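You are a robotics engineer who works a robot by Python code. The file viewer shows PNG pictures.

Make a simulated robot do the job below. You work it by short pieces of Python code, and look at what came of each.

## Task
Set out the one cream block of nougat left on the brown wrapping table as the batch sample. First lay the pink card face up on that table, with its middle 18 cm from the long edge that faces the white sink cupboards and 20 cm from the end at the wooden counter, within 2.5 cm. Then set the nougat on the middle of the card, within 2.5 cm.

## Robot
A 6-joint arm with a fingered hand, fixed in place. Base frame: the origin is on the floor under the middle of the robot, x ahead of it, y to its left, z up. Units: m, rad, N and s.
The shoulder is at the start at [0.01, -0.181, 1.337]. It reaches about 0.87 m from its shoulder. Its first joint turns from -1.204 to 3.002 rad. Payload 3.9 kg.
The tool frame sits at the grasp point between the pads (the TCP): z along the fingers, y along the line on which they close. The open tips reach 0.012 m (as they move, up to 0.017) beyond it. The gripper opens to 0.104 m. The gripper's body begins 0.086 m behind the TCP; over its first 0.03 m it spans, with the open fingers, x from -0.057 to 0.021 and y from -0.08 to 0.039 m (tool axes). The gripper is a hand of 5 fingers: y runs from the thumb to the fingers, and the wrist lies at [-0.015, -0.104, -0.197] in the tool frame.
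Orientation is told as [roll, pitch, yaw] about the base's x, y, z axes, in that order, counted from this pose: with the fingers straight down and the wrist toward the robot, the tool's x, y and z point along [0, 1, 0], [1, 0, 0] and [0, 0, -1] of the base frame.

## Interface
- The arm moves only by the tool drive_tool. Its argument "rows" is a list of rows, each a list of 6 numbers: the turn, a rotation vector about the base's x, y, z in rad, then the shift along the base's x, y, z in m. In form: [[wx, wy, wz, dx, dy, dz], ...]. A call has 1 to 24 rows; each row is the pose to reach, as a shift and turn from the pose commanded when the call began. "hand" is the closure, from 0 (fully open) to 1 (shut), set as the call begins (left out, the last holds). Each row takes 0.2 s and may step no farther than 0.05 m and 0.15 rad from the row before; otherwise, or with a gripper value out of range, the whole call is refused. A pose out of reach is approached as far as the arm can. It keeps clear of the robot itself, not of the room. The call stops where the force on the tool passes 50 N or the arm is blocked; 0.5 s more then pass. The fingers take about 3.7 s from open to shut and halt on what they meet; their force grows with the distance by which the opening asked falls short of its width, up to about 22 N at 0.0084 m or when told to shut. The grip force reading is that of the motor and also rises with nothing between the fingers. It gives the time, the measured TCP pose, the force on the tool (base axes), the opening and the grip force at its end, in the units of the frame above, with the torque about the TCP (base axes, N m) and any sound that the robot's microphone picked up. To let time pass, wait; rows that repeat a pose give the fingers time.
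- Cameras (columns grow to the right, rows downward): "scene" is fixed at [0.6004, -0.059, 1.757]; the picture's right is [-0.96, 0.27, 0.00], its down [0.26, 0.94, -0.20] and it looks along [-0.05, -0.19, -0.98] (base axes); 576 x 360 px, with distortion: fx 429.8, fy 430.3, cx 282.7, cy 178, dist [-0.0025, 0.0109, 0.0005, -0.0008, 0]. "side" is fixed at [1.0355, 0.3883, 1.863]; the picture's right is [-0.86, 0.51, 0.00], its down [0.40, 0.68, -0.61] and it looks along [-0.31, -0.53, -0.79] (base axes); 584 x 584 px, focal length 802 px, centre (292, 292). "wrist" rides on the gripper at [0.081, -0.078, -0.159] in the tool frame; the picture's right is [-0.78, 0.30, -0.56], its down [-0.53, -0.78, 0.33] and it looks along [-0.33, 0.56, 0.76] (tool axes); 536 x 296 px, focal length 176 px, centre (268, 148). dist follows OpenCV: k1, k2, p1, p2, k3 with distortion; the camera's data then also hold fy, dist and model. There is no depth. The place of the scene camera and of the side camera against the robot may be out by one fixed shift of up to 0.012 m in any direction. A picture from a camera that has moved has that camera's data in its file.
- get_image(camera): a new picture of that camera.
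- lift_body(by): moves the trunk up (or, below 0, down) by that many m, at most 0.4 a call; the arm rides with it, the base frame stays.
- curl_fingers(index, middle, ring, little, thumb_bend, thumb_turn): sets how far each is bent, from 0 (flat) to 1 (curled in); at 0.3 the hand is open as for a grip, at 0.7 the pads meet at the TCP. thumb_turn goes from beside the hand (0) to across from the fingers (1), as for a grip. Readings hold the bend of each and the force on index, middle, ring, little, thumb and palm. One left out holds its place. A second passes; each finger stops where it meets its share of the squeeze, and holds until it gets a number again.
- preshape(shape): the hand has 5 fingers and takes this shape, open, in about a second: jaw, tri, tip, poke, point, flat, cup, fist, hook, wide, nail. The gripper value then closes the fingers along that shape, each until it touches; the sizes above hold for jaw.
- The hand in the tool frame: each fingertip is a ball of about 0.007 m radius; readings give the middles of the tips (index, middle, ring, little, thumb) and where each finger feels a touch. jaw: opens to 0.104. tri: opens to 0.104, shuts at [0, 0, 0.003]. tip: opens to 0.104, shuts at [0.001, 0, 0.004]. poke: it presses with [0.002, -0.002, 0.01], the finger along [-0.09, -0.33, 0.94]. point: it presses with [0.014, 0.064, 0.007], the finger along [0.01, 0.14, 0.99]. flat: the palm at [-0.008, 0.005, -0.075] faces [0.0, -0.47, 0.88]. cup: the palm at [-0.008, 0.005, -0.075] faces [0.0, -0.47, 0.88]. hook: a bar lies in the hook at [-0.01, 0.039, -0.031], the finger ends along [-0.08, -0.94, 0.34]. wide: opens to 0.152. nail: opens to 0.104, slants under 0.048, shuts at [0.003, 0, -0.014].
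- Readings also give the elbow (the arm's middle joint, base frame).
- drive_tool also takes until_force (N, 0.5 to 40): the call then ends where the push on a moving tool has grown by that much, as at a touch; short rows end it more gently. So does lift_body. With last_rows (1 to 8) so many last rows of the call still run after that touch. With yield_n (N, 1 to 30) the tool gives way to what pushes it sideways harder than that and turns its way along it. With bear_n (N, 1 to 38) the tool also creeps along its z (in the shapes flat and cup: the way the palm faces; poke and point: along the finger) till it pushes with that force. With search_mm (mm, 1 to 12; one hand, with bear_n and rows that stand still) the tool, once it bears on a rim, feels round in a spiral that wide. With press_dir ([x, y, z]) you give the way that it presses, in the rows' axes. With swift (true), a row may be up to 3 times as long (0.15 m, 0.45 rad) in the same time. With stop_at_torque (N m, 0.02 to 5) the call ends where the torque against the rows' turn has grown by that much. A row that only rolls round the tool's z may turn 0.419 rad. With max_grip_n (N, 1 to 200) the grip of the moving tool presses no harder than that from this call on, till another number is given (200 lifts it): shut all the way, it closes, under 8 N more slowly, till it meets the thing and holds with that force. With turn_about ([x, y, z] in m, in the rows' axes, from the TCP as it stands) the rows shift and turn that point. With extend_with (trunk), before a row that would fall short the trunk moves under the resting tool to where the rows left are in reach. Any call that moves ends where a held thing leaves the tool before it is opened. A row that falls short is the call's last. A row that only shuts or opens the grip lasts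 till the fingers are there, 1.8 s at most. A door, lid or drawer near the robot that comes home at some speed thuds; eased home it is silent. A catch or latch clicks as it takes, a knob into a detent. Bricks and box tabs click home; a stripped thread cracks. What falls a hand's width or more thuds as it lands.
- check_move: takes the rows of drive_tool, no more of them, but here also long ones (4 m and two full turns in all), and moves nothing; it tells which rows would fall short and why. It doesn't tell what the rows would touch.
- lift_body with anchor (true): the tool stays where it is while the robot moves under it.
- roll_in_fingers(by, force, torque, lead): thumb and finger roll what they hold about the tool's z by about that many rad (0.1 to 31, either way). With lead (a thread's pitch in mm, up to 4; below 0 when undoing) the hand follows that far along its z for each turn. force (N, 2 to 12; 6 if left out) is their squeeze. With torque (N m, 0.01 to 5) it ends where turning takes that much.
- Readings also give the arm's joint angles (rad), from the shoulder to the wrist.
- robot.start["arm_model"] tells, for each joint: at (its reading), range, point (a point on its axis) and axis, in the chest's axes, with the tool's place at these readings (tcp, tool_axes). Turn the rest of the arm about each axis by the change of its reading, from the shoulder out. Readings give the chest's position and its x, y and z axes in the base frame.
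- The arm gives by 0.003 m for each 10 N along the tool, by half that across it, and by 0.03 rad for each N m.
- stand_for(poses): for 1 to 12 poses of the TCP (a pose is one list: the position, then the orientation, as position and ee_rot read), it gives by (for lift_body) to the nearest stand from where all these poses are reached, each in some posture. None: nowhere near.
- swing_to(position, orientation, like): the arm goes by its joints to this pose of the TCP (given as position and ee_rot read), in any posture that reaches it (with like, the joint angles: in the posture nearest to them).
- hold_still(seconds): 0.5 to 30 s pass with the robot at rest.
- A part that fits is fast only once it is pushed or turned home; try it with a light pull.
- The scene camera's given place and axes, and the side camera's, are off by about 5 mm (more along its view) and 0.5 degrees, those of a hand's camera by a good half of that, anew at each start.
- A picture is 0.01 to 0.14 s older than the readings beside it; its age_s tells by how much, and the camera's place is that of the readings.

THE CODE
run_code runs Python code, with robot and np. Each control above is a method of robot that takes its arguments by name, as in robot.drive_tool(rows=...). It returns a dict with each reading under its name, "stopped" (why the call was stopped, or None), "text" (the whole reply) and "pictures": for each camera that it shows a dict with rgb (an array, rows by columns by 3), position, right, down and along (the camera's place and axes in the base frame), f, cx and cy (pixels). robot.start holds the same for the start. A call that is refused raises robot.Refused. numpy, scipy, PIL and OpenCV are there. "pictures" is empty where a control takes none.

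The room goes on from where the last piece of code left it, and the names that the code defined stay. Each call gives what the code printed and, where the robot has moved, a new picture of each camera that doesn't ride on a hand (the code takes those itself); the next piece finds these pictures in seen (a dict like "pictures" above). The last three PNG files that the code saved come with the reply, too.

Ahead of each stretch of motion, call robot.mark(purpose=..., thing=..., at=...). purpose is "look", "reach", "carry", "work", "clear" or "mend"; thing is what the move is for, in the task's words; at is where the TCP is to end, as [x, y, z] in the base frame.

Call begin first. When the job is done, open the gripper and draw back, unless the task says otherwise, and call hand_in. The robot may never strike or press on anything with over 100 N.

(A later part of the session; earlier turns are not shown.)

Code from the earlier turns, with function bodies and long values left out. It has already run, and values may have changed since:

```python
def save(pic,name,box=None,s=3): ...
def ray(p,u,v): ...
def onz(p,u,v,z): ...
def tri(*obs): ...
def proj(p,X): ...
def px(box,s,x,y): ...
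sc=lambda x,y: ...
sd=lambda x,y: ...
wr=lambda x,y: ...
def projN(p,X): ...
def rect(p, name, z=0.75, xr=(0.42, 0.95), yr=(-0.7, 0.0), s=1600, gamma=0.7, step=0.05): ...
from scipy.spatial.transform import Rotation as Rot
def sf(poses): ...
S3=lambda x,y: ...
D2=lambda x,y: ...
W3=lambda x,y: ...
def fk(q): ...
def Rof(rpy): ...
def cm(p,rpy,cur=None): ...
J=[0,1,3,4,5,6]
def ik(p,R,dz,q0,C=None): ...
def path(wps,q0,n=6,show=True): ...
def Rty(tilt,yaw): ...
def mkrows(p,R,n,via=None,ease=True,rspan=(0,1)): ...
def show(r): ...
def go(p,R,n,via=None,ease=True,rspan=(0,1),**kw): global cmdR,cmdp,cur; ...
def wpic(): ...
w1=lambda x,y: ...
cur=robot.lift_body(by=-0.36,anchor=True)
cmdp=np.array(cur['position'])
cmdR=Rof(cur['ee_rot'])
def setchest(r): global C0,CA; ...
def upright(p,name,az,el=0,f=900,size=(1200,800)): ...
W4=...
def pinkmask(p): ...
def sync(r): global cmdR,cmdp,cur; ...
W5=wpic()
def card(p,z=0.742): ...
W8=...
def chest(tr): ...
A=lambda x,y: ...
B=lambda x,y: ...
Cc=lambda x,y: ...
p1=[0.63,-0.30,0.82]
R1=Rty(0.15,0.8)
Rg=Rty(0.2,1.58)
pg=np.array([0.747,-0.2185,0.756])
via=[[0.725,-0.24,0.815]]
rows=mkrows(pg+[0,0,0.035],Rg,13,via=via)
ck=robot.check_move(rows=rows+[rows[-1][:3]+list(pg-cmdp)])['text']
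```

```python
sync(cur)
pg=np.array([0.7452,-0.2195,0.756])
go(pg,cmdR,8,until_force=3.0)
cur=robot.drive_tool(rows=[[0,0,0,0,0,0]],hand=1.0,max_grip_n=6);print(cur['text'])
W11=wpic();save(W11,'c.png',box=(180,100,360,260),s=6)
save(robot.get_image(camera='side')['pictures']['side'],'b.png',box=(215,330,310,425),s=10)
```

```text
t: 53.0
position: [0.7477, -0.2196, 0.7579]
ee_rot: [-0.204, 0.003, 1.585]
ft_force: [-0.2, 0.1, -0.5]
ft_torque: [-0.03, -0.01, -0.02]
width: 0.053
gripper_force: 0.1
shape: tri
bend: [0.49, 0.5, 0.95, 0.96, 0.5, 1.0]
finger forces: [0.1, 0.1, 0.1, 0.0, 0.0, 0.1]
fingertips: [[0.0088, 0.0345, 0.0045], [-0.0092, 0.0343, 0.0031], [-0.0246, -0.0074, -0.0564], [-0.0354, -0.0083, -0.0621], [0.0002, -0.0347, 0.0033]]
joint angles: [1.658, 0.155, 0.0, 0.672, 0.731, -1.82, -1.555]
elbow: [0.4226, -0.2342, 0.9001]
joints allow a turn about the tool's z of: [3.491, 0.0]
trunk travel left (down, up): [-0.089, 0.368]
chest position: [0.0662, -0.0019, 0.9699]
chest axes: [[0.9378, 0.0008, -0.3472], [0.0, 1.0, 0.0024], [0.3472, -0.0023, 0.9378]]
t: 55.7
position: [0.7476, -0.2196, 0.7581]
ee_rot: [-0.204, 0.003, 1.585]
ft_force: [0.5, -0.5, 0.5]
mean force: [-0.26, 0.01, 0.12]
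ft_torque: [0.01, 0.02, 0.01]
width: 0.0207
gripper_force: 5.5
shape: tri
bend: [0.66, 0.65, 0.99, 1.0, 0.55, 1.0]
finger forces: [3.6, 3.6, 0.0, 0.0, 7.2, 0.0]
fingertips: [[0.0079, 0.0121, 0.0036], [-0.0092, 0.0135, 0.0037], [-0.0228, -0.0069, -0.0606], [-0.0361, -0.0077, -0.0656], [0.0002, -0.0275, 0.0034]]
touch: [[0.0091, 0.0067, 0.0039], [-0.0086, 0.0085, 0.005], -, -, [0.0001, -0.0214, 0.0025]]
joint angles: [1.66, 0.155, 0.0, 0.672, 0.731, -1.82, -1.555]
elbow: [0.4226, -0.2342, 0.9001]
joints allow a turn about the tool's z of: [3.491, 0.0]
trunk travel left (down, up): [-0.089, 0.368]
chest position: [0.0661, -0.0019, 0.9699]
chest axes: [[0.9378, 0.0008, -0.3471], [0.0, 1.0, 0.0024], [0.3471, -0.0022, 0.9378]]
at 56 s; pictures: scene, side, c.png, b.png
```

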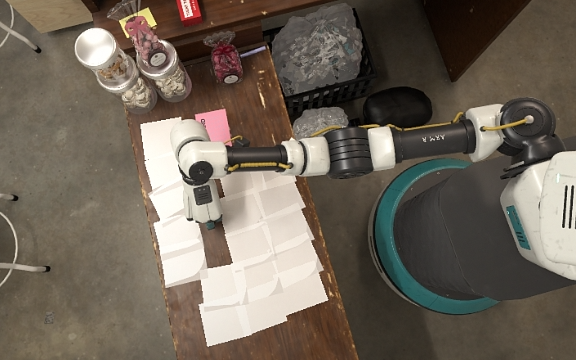

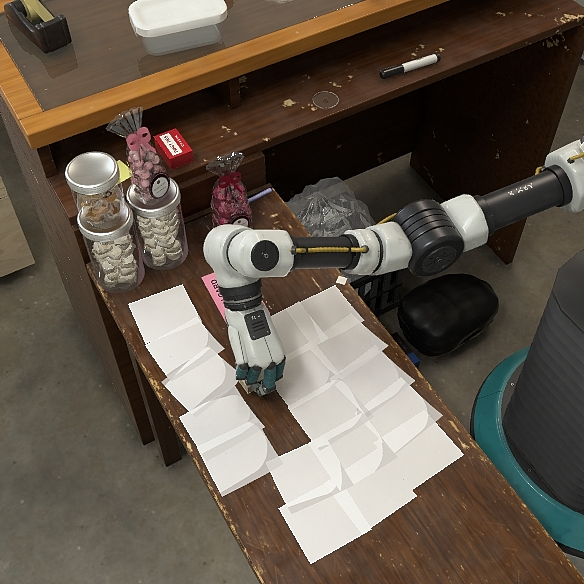

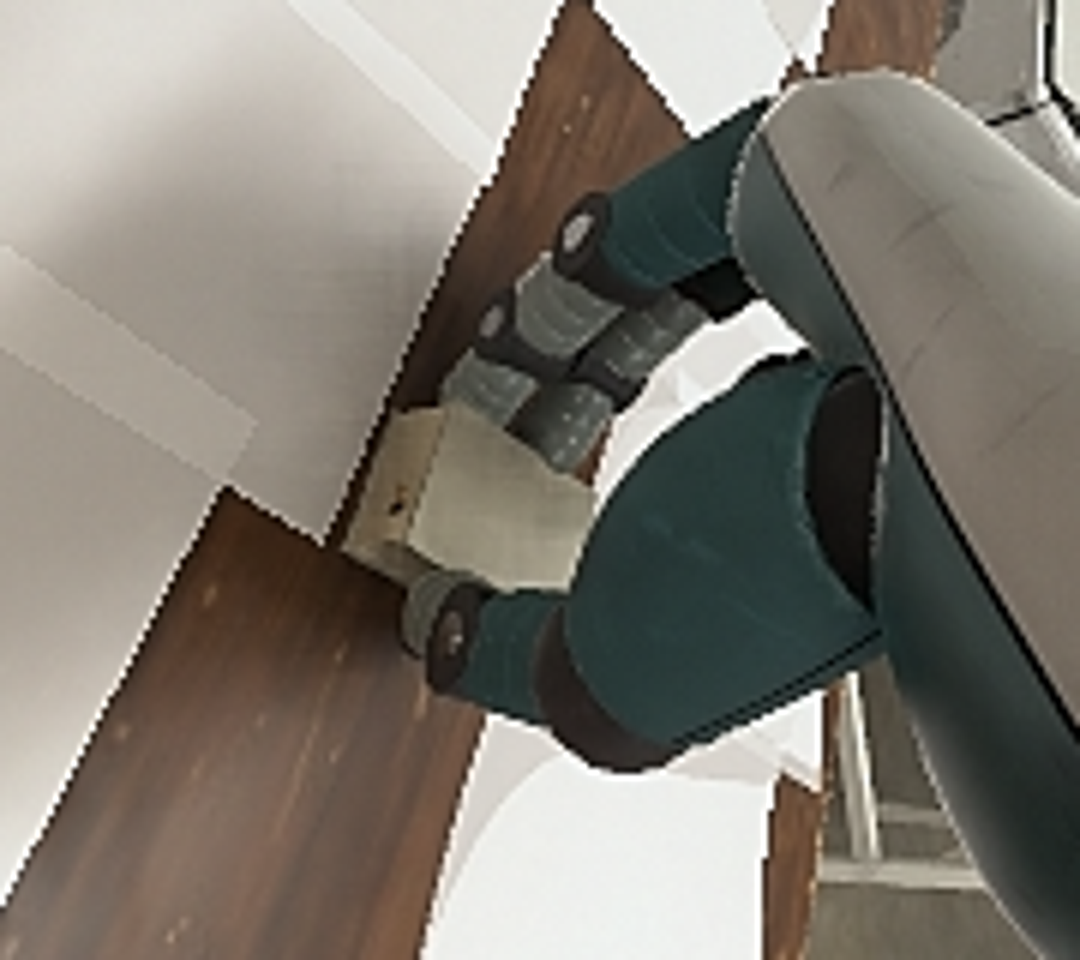

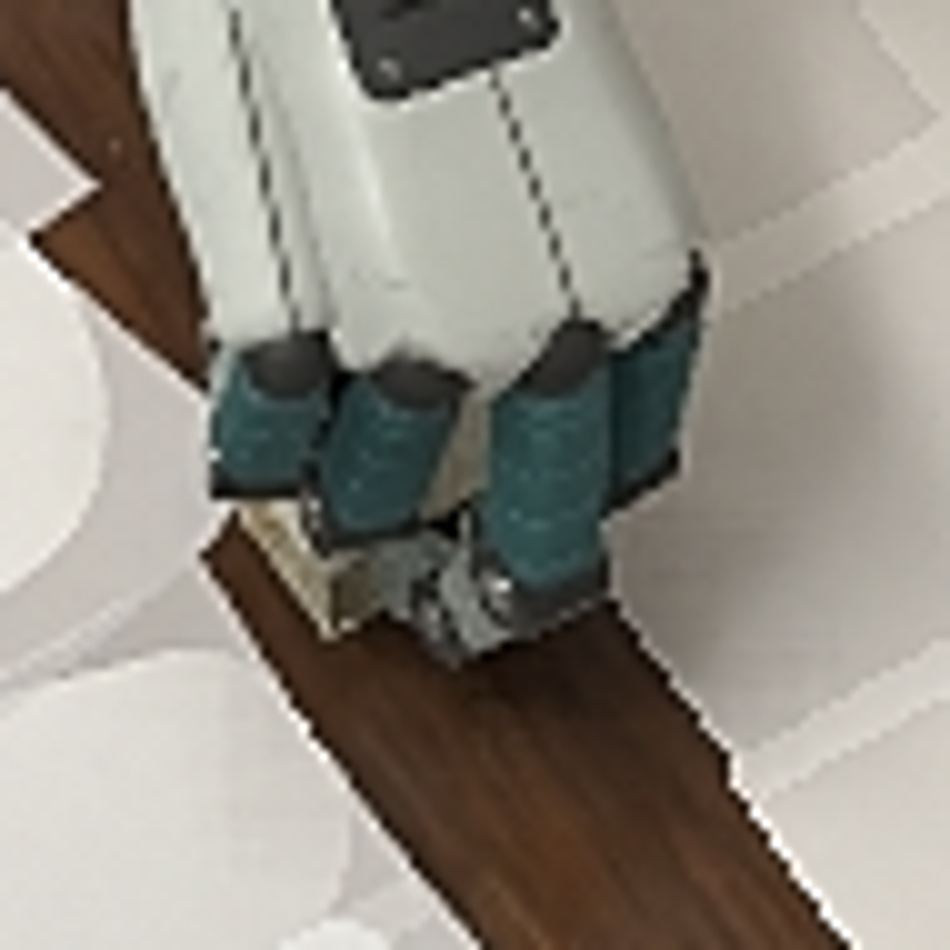

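```python
sync(cur)
zg=cmdp[2]
off=np.array([0.7465,-0.2265,0])-[cmdp[0],cmdp[1],0]
Rz=Rot.from_rotvec([0,0,-1.62]).as_matrix();Rp=Rz@cmdR
pp_=np.array([0.6937,-0.3943,zg+0.001])-Rz@off;print(pp_)
via=[cmdp+[-0.008,0.004,0.065],pp_+[0,0.01,0.075]]
rows=mkrows(pp_+[0,0,0.014],Rp,22,via=via,rspan=(0.08,0.95))
q=cur['joint angles']
for rw in rows[::3]:
    q,e,pts_=ik(cmdp+rw[3:],Rot.from_rotvec(rw[:3]).as_matrix()@cmdR,0,q);print((cmdp+rw[3:]).round(3),q[J].round(2),round(e,4),pts_[3].round(2),pts_[5].round(2))
ck=robot.check_move(rows=rows+[rows[-1][:3]+list(pp_-[0,0,0.005]-cmdp)])['text'];print(ck)
if ck.startswith('every row'):
    robot.mark(purpose='carry',thing='nougat',at=[float(x) for x in pp_])
    go(pp_+[0,0,0.014],Rp,22,via=via,rspan=(0.08,0.95))
    W12=wpic();save(W12,'c.png',s=3)
    save(robot.get_image(camera='side')['pictures']['side'],'b.png',box=(185,240,290,340),s=10)
```

```text
[ 0.7005 -0.3957  0.7591]
[ 0.747 -0.22   0.759] [ 1.66  0.17  0.66  0.74 -1.82 -1.57] 0.0 [ 0.43 -0.23  0.9 ] [ 0.72 -0.32  0.96]
[ 0.745 -0.222  0.773] [ 1.67  0.17  0.69  0.75 -1.85 -1.54] 0.0 [ 0.43 -0.23  0.9 ] [ 0.72 -0.33  0.97]
[ 0.738 -0.24   0.794] [ 1.53  0.21  1.05  0.74 -1.86 -1.2 ] 0.0 [ 0.41 -0.25  0.86] [ 0.69 -0.33  0.99]
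[ 0.726 -0.284  0.811] [ 1.42  0.27  1.29  0.65 -1.82 -0.86] 0.0 [ 0.4  -0.27  0.83] [ 0.64 -0.35  1.01]
[ 0.712 -0.338  0.812] [ 1.34  0.33  1.42  0.49 -1.77 -0.57] 0.0 [ 0.38 -0.29  0.81] [ 0.61 -0.37  1.01]
[ 0.704 -0.378  0.798] [ 1.28  0.35  1.45  0.29 -1.71 -0.32] 0.0 [ 0.37 -0.29  0.79] [ 0.6  -0.37  0.99]
[ 0.701 -0.393  0.781] [ 1.25  0.32  1.43  0.13 -1.67 -0.16] 0.0 [ 0.37 -0.28  0.78] [ 0.6  -0.36  0.98]
[ 0.701 -0.396  0.773] [ 1.23  0.33  1.43  0.13 -1.65 -0.16] 0.0 [ 0.36 -0.28  0.78] [ 0.6  -0.37  0.97]
every row is in reach
fingertips at the last pose, as now bent (base frame): [[0.713, -0.388, 0.748], [0.713, -0.406, 0.751], [0.693, -0.407, 0.818], [0.692, -0.418, 0.825], [0.673, -0.396, 0.751]]
t: 61.2
position: [0.7006, -0.3967, 0.7713]
ee_rot: [-0.201, 0.001, -0.035]
ft_force: [0.8, -0.3, -0.3]
ft_torque: [0.04, 0.0, 0.0]
width: 0.0206
gripper_force: 6.0
shape: tri
bend: [0.66, 0.65, 1.0, 1.0, 0.55, 1.0]
finger forces: [3.5, 3.4, 0.0, 0.0, 7.0, 0.1]
fingertips: [[0.0079, 0.0121, 0.0036], [-0.0079, 0.0128, 0.004], [-0.0252, -0.0051, -0.0661], [-0.037, -0.0047, -0.0702], [0.0002, -0.0275, 0.0034]]
touch: [[0.0083, 0.0072, 0.0039], [-0.009, 0.0081, 0.0046], -, -, [0.0001, -0.0206, 0.0033]]
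joint angles: [1.236, 0.309, 0.0, 1.429, 0.117, -1.658, -0.157]
elbow: [0.3624, -0.2826, 0.7794]
joints allow a turn about the tool's z of: [1.92, -1.222]
trunk travel left (down, up): [-0.089, 0.368]
chest position: [0.0657, -0.0023, 0.9699]
chest axes: [[0.938, 0.001, -0.3467], [0.0, 1.0, 0.0028], [0.3467, -0.0026, 0.938]]
at 61 s; pictures: scene, side, c.png, b.png
```

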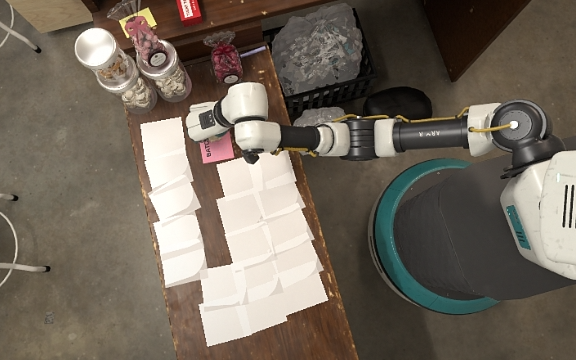

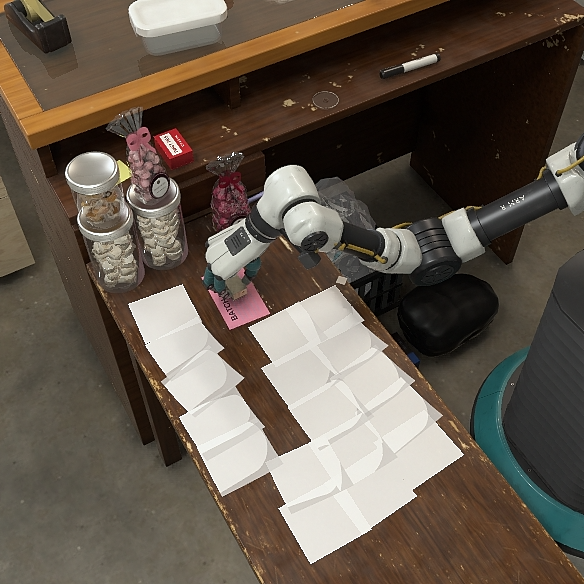

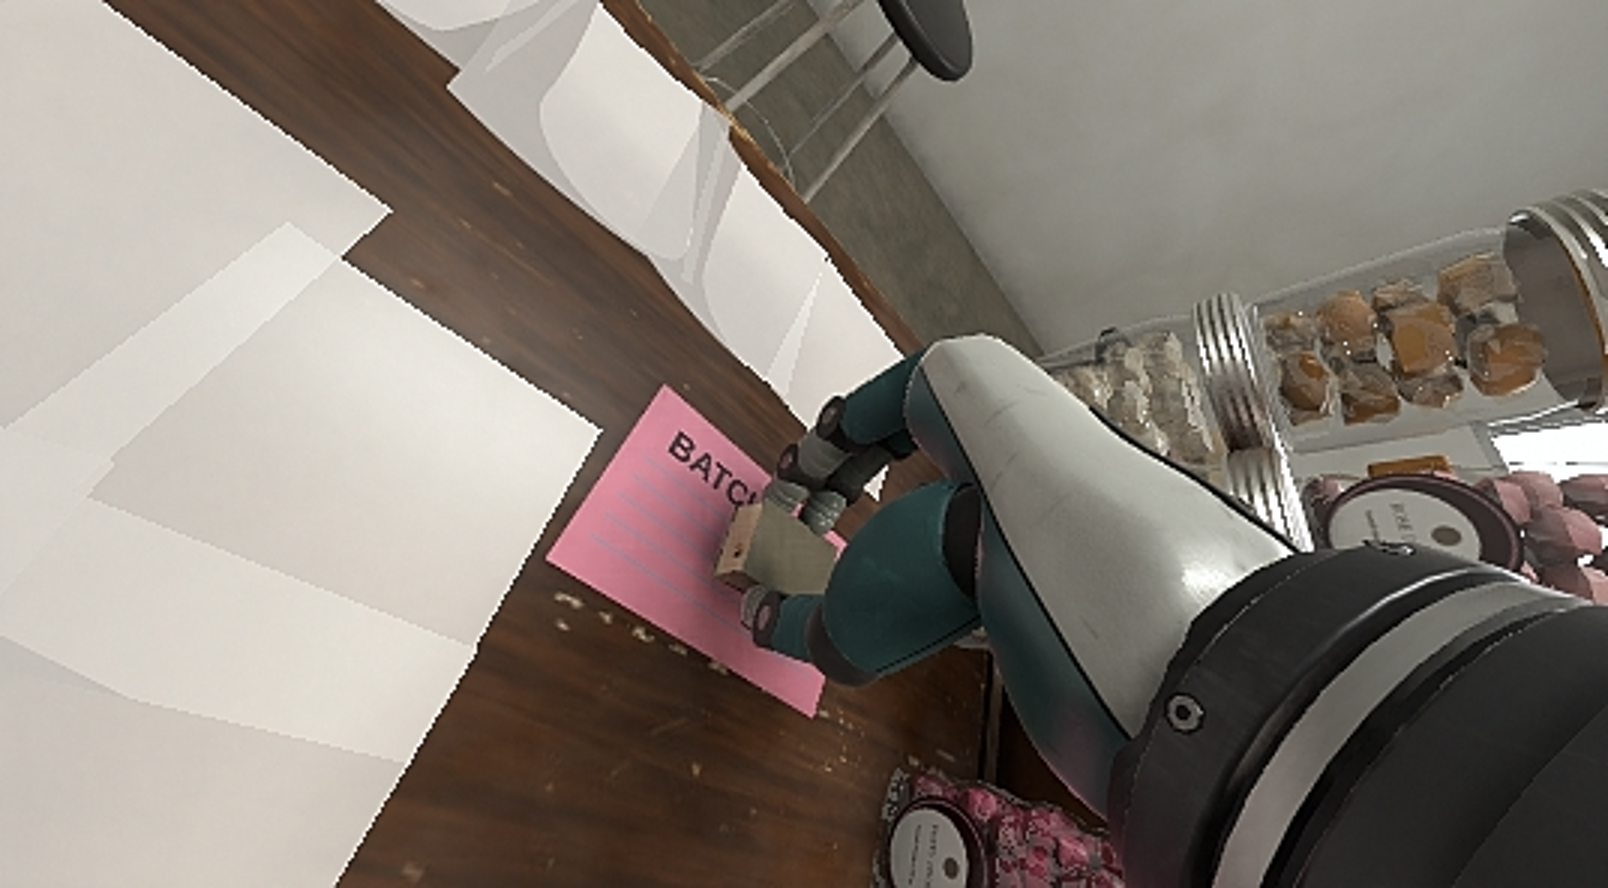

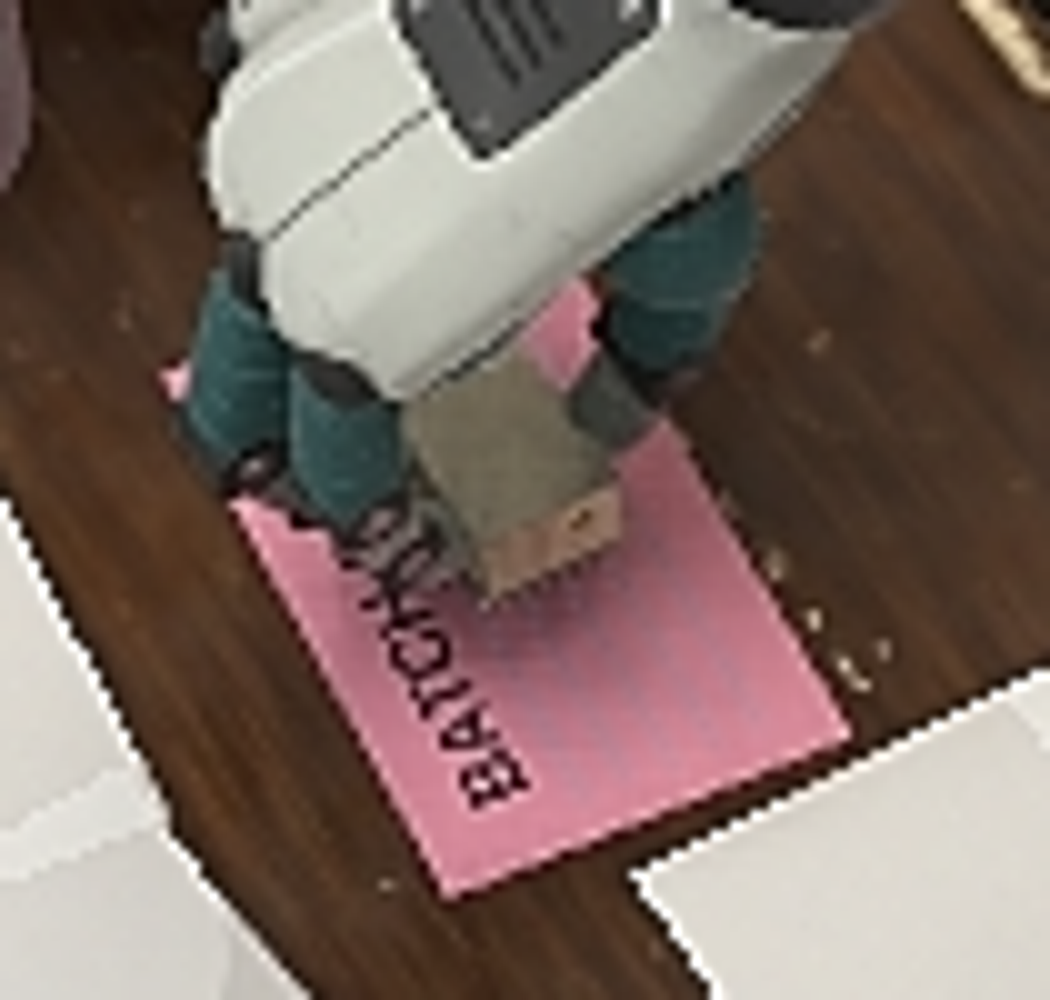

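```python
c1=onz(W12,665/3-.5,384/3-.5,0.742);c2=onz(W12,813/3-.5,718/3-.5,0.742);print((c1+c2)/2)
go(pp_+[0,0.001,-0.004],Rp,10,ease=False,until_force=2.0)
W13=wpic();save(W13,'c.png',box=(160,100,340,260),s=6)
save(robot.get_image(camera='side')['pictures']['side'],'b.png',box=(185,240,290,340),s=10)
```

```text
[ 0.6974 -0.3959  0.742 ]
t: 63.6
position: [0.7009, -0.3951, 0.7608]
ee_rot: [-0.201, 0.002, -0.035]
ft_force: [-0.2, 0.9, 0.9]
ft_torque: [0.0, 0.03, -0.05]
width: 0.02
gripper_force: 6.4
shape: tri
bend: [0.66, 0.66, 1.0, 1.0, 0.56, 1.0]
finger forces: [4.2, 2.9, 0.1, 0.1, 7.1, 0.1]
fingertips: [[0.0092, 0.0109, 0.0039], [-0.0095, 0.0134, 0.0042], [-0.0252, -0.0051, -0.0661], [-0.037, -0.0047, -0.0702], [0.0002, -0.0275, 0.0034]]
touch: [[0.0096, 0.007, 0.0037], [-0.0089, 0.0075, 0.0044], -, -, [0.0009, -0.0212, 0.0032]]
joint angles: [1.215, 0.307, 0.0, 1.428, 0.119, -1.635, -0.152]
elbow: [0.3578, -0.2801, 0.7734]
joints allow a turn about the tool's z of: [1.92, -1.222]
trunk travel left (down, up): [-0.09, 0.368]
chest position: [0.065, -0.0026, 0.9704]
chest axes: [[0.938, 0.001, -0.3466], [0.0, 1.0, 0.0027], [0.3466, -0.0025, 0.938]]
stopped in row 9: the force on the tool changed by as much as was asked; the commanded pose now lies on the row's line, as far along as the tool got
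at 64 s; pictures: scene, side, c.png, b.png
```

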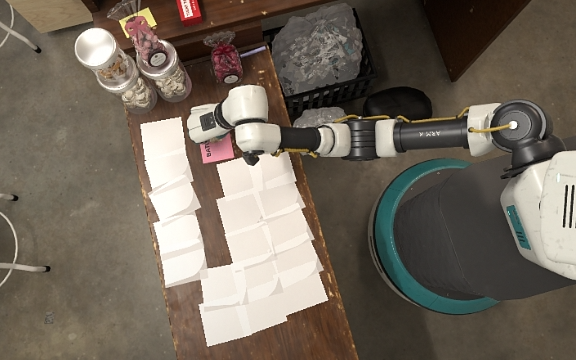

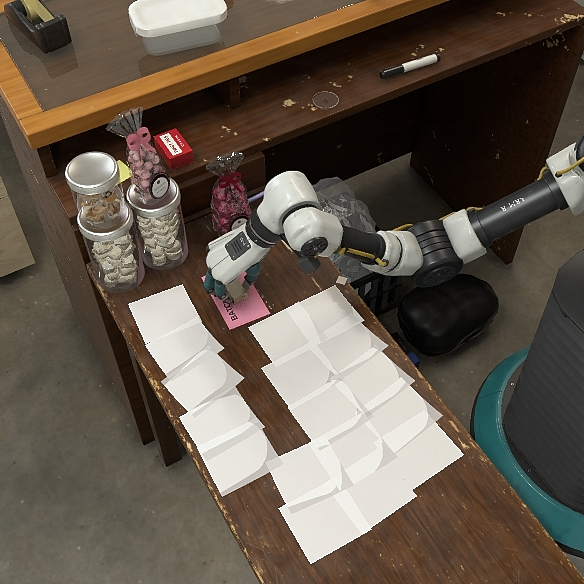

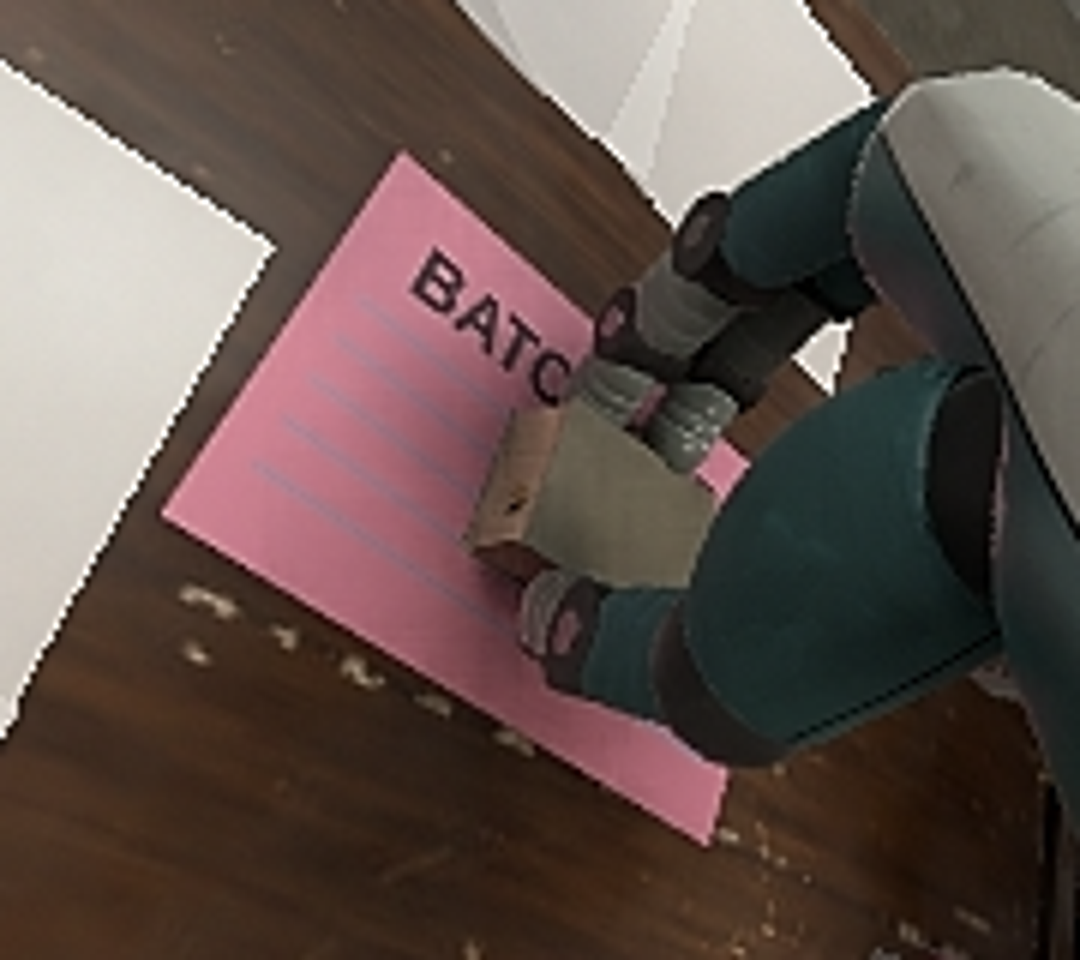

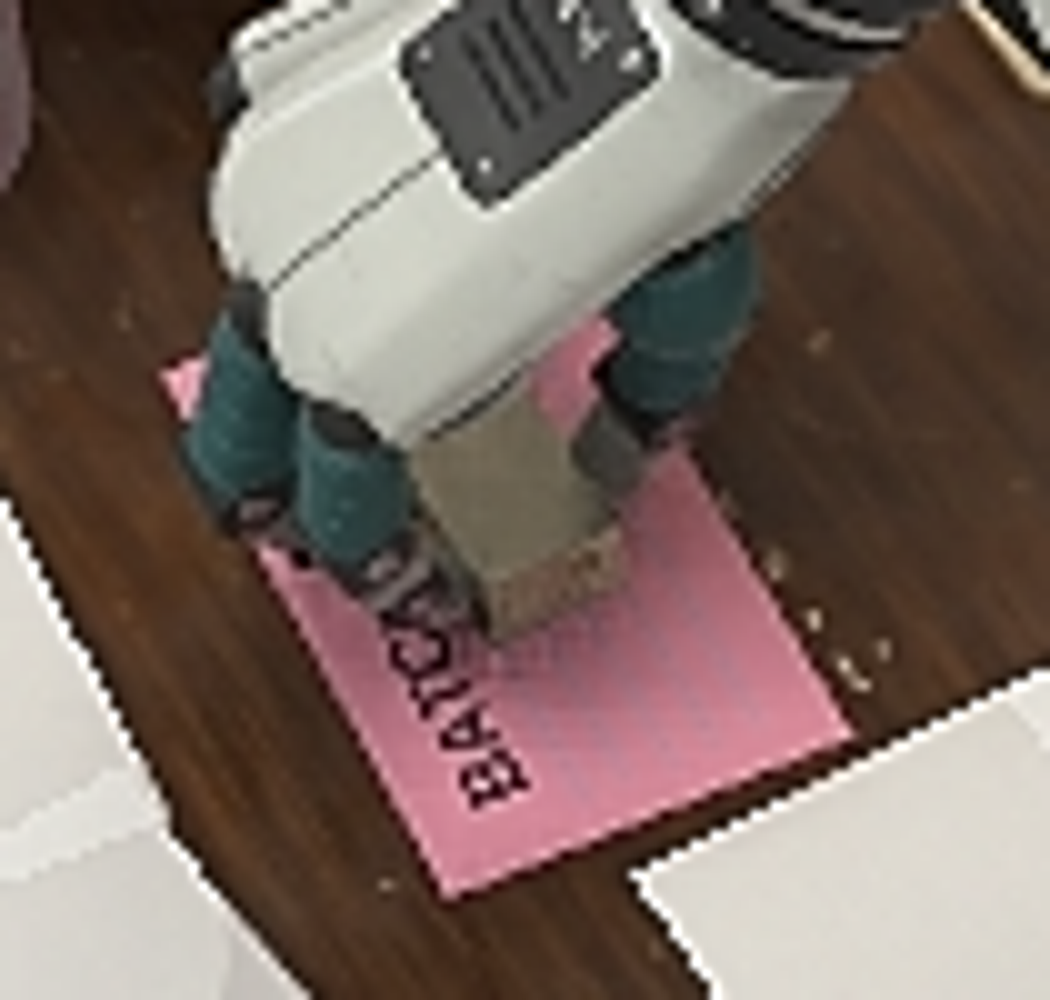

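```python
sync(cur)
pf=[0.59,-0.37,0.88];Rf=Rof([-0.05,-0.1,0.1]);via=[cmdp+[0,0,0.10]]
rows=mkrows(pf,Rf,12,via=via,rspan=(0.2,1))
q=cur['joint angles']
for rw in rows[1::2]:
    q,e,pts_=ik(cmdp+rw[3:],Rot.from_rotvec(rw[:3]).as_matrix()@cmdR,0,q);print((cmdp+rw[3:]).round(3),q[J].round(2),round(e,4),pts_[3].round(2),pts_[5].round(2))
ck=robot.check_move(rows=rows)['text'];print(ck)
if ck.startswith('every row'):
    robot.mark(purpose='clear',thing='nougat',at=pf)
    r=robot.drive_tool(rows=[[0,0,0,0,0,0]],hand=0.42);print(r['width'],r['finger forces'],r['fingertips'])
    if r['width']>0.048:
        go(pf,Rf,12,via=via,rspan=(0.2,1),hand=0.0)
    sp=robot.get_image(camera='side')['pictures']['side'];sc_=robot.get_image(camera='scene')['pictures']['scene']
    print(card(sp),card(sc_));rect(sp,'b.png',z=0.742);rect(sc_,'a.png',z=0.742);save(wpic(),'c.png',s=3)
```

```text
[ 0.7   -0.395  0.774] [ 1.23  0.32  1.42  0.13 -1.65 -0.15] 0.0 [ 0.36 -0.28  0.78] [ 0.6  -0.37  0.97]
[ 0.694 -0.394  0.806] [ 1.28  0.34  1.46  0.16 -1.73 -0.16] 0.0 [ 0.37 -0.29  0.79] [ 0.59 -0.37  1.  ]
[ 0.673 -0.389  0.841] [ 1.29  0.4   1.58  0.29 -1.83 -0.12] 0.0 [ 0.37 -0.31  0.8 ] [ 0.56 -0.38  1.03]
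[ 0.639 -0.381  0.865] [ 1.24  0.5   1.77  0.49 -1.92 -0.01] 0.0 [ 0.35 -0.34  0.8 ] [ 0.52 -0.38  1.06]
[ 0.604 -0.373  0.877] [ 1.17  0.64  1.94  0.7  -1.93  0.13] 0.0 [ 0.32 -0.38  0.8 ] [ 0.48 -0.39  1.06]
[ 0.59 -0.37  0.88] [ 1.13  0.72  2.01  0.8  -1.91  0.21] 0.0 [ 0.3 -0.4  0.8] [ 0.47 -0.39  1.07]
every row is in reach
fingertips at the last pose, as now bent (base frame): [[0.6, -0.36, 0.876], [0.604, -0.378, 0.877], [0.58, -0.393, 0.946], [0.58, -0.405, 0.95], [0.563, -0.373, 0.874]]
0.0599 [0.0, 0.0, 0.0, 0.0, 0.0, 0.0] [[0.0078, 0.037, 0.0041], [-0.0086, 0.038, 0.0041], [-0.0249, -0.0055, -0.0559], [-0.0369, -0.0081, -0.0621], [-0.0009, -0.0383, 0.0028]]
t: 68.0
position: [0.5891, -0.3704, 0.8777]
ee_rot: [-0.051, -0.103, 0.093]
ft_force: [-0.2, -0.5, 0.0]
ft_torque: [0.02, -0.01, -0.02]
width: 0.103
gripper_force: 0.1
shape: tri
bend: [0.31, 0.3, 0.95, 0.96, 0.3, 0.97]
finger forces: [0.0, 0.1, 0.1, 0.0, 0.0, 0.0]
fingertips: [[0.0081, 0.0572, 0.0035], [-0.0095, 0.0596, 0.0048], [-0.0256, -0.0071, -0.0547], [-0.0369, -0.0081, -0.0621], [0.0001, -0.0587, 0.0027]]
joint angles: [1.138, 0.684, 0.0, 2.016, 0.768, -1.937, 0.202]
elbow: [0.3036, -0.3901, 0.7976]
joints allow a turn about the tool's z of: [0.175, -0.873]
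trunk travel left (down, up): [-0.09, 0.368]
chest position: [0.0647, -0.0025, 0.9682]
chest axes: [[0.9382, 0.0012, -0.3461], [-0.0001, 1.0, 0.0033], [0.3461, -0.0031, 0.9382]]
[ 690.5 -399.   127.3   75.8   85.9] [ 680.1 -406.5  125.1   73.3   86.6]
at 68 s; pictures: scene, side, b.png, a.png, c.png
```

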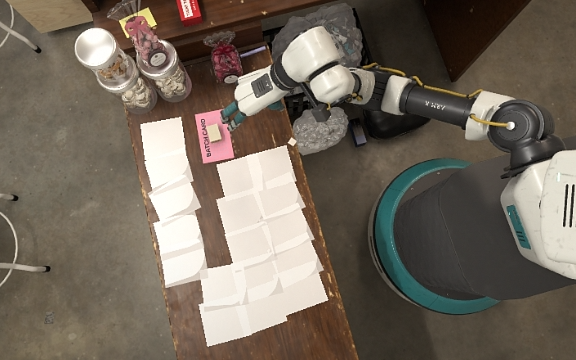

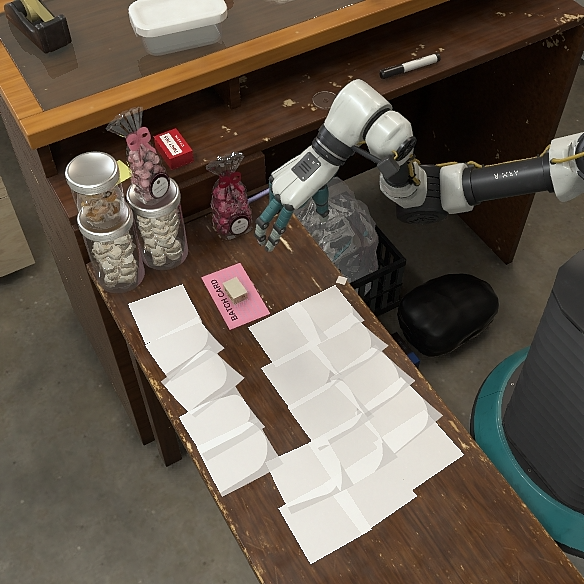

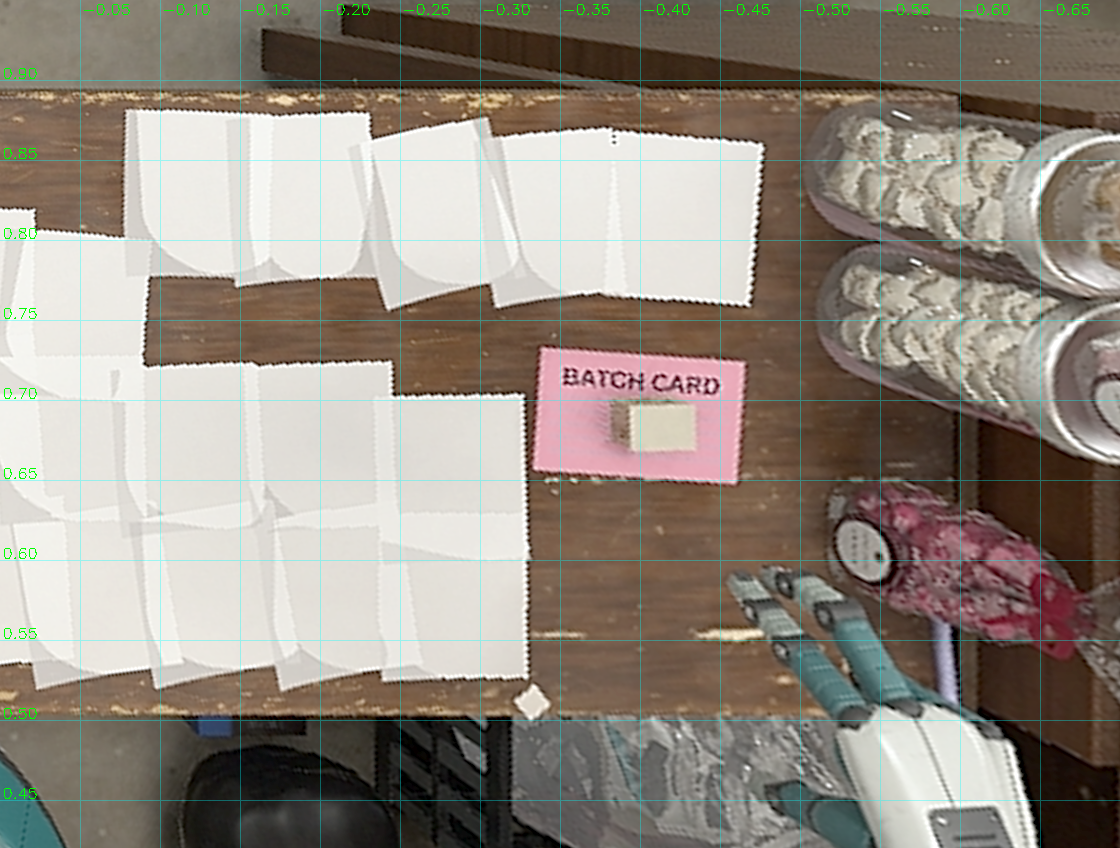

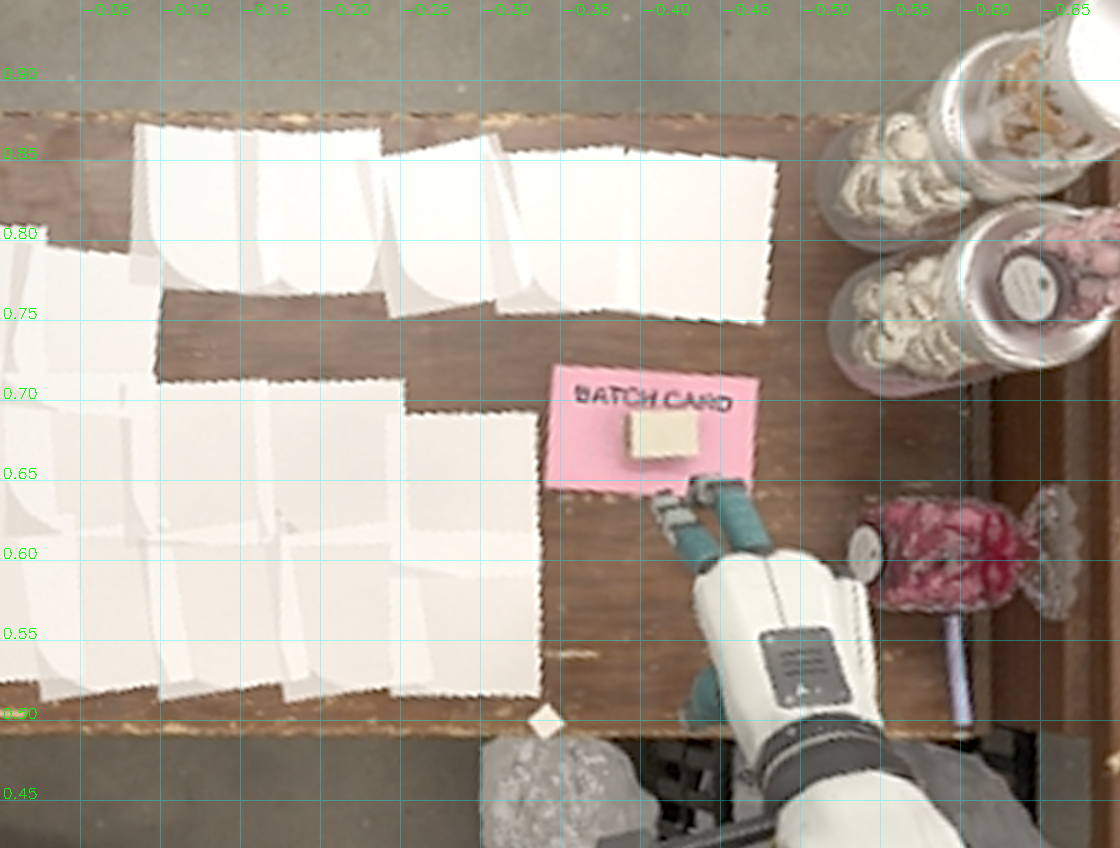

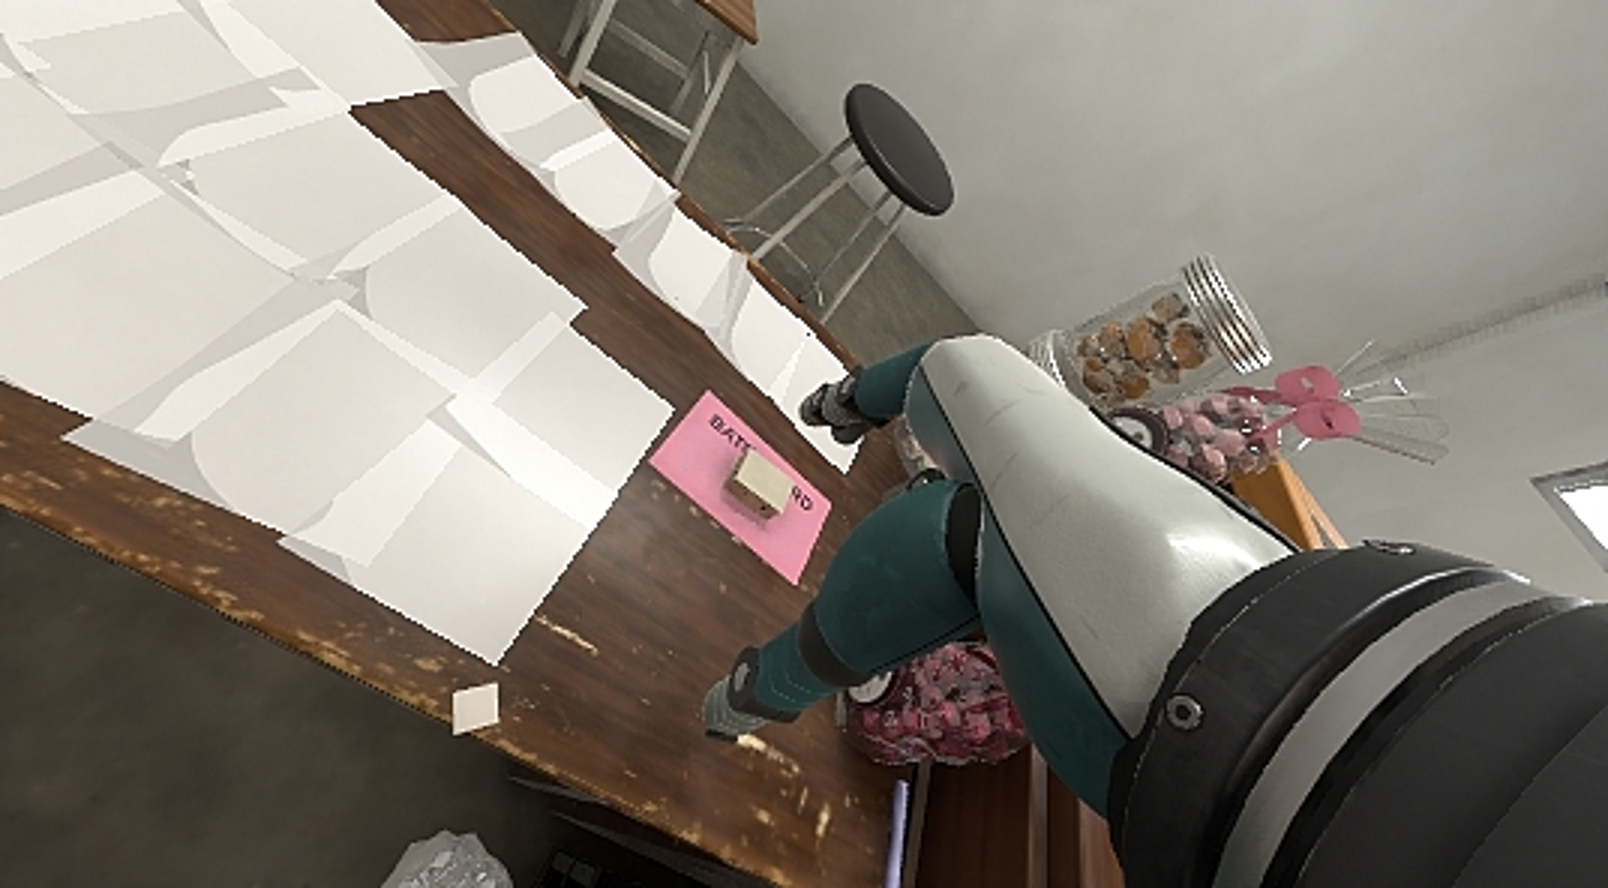

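Request:
hand_in()

```text
Handed in.
```

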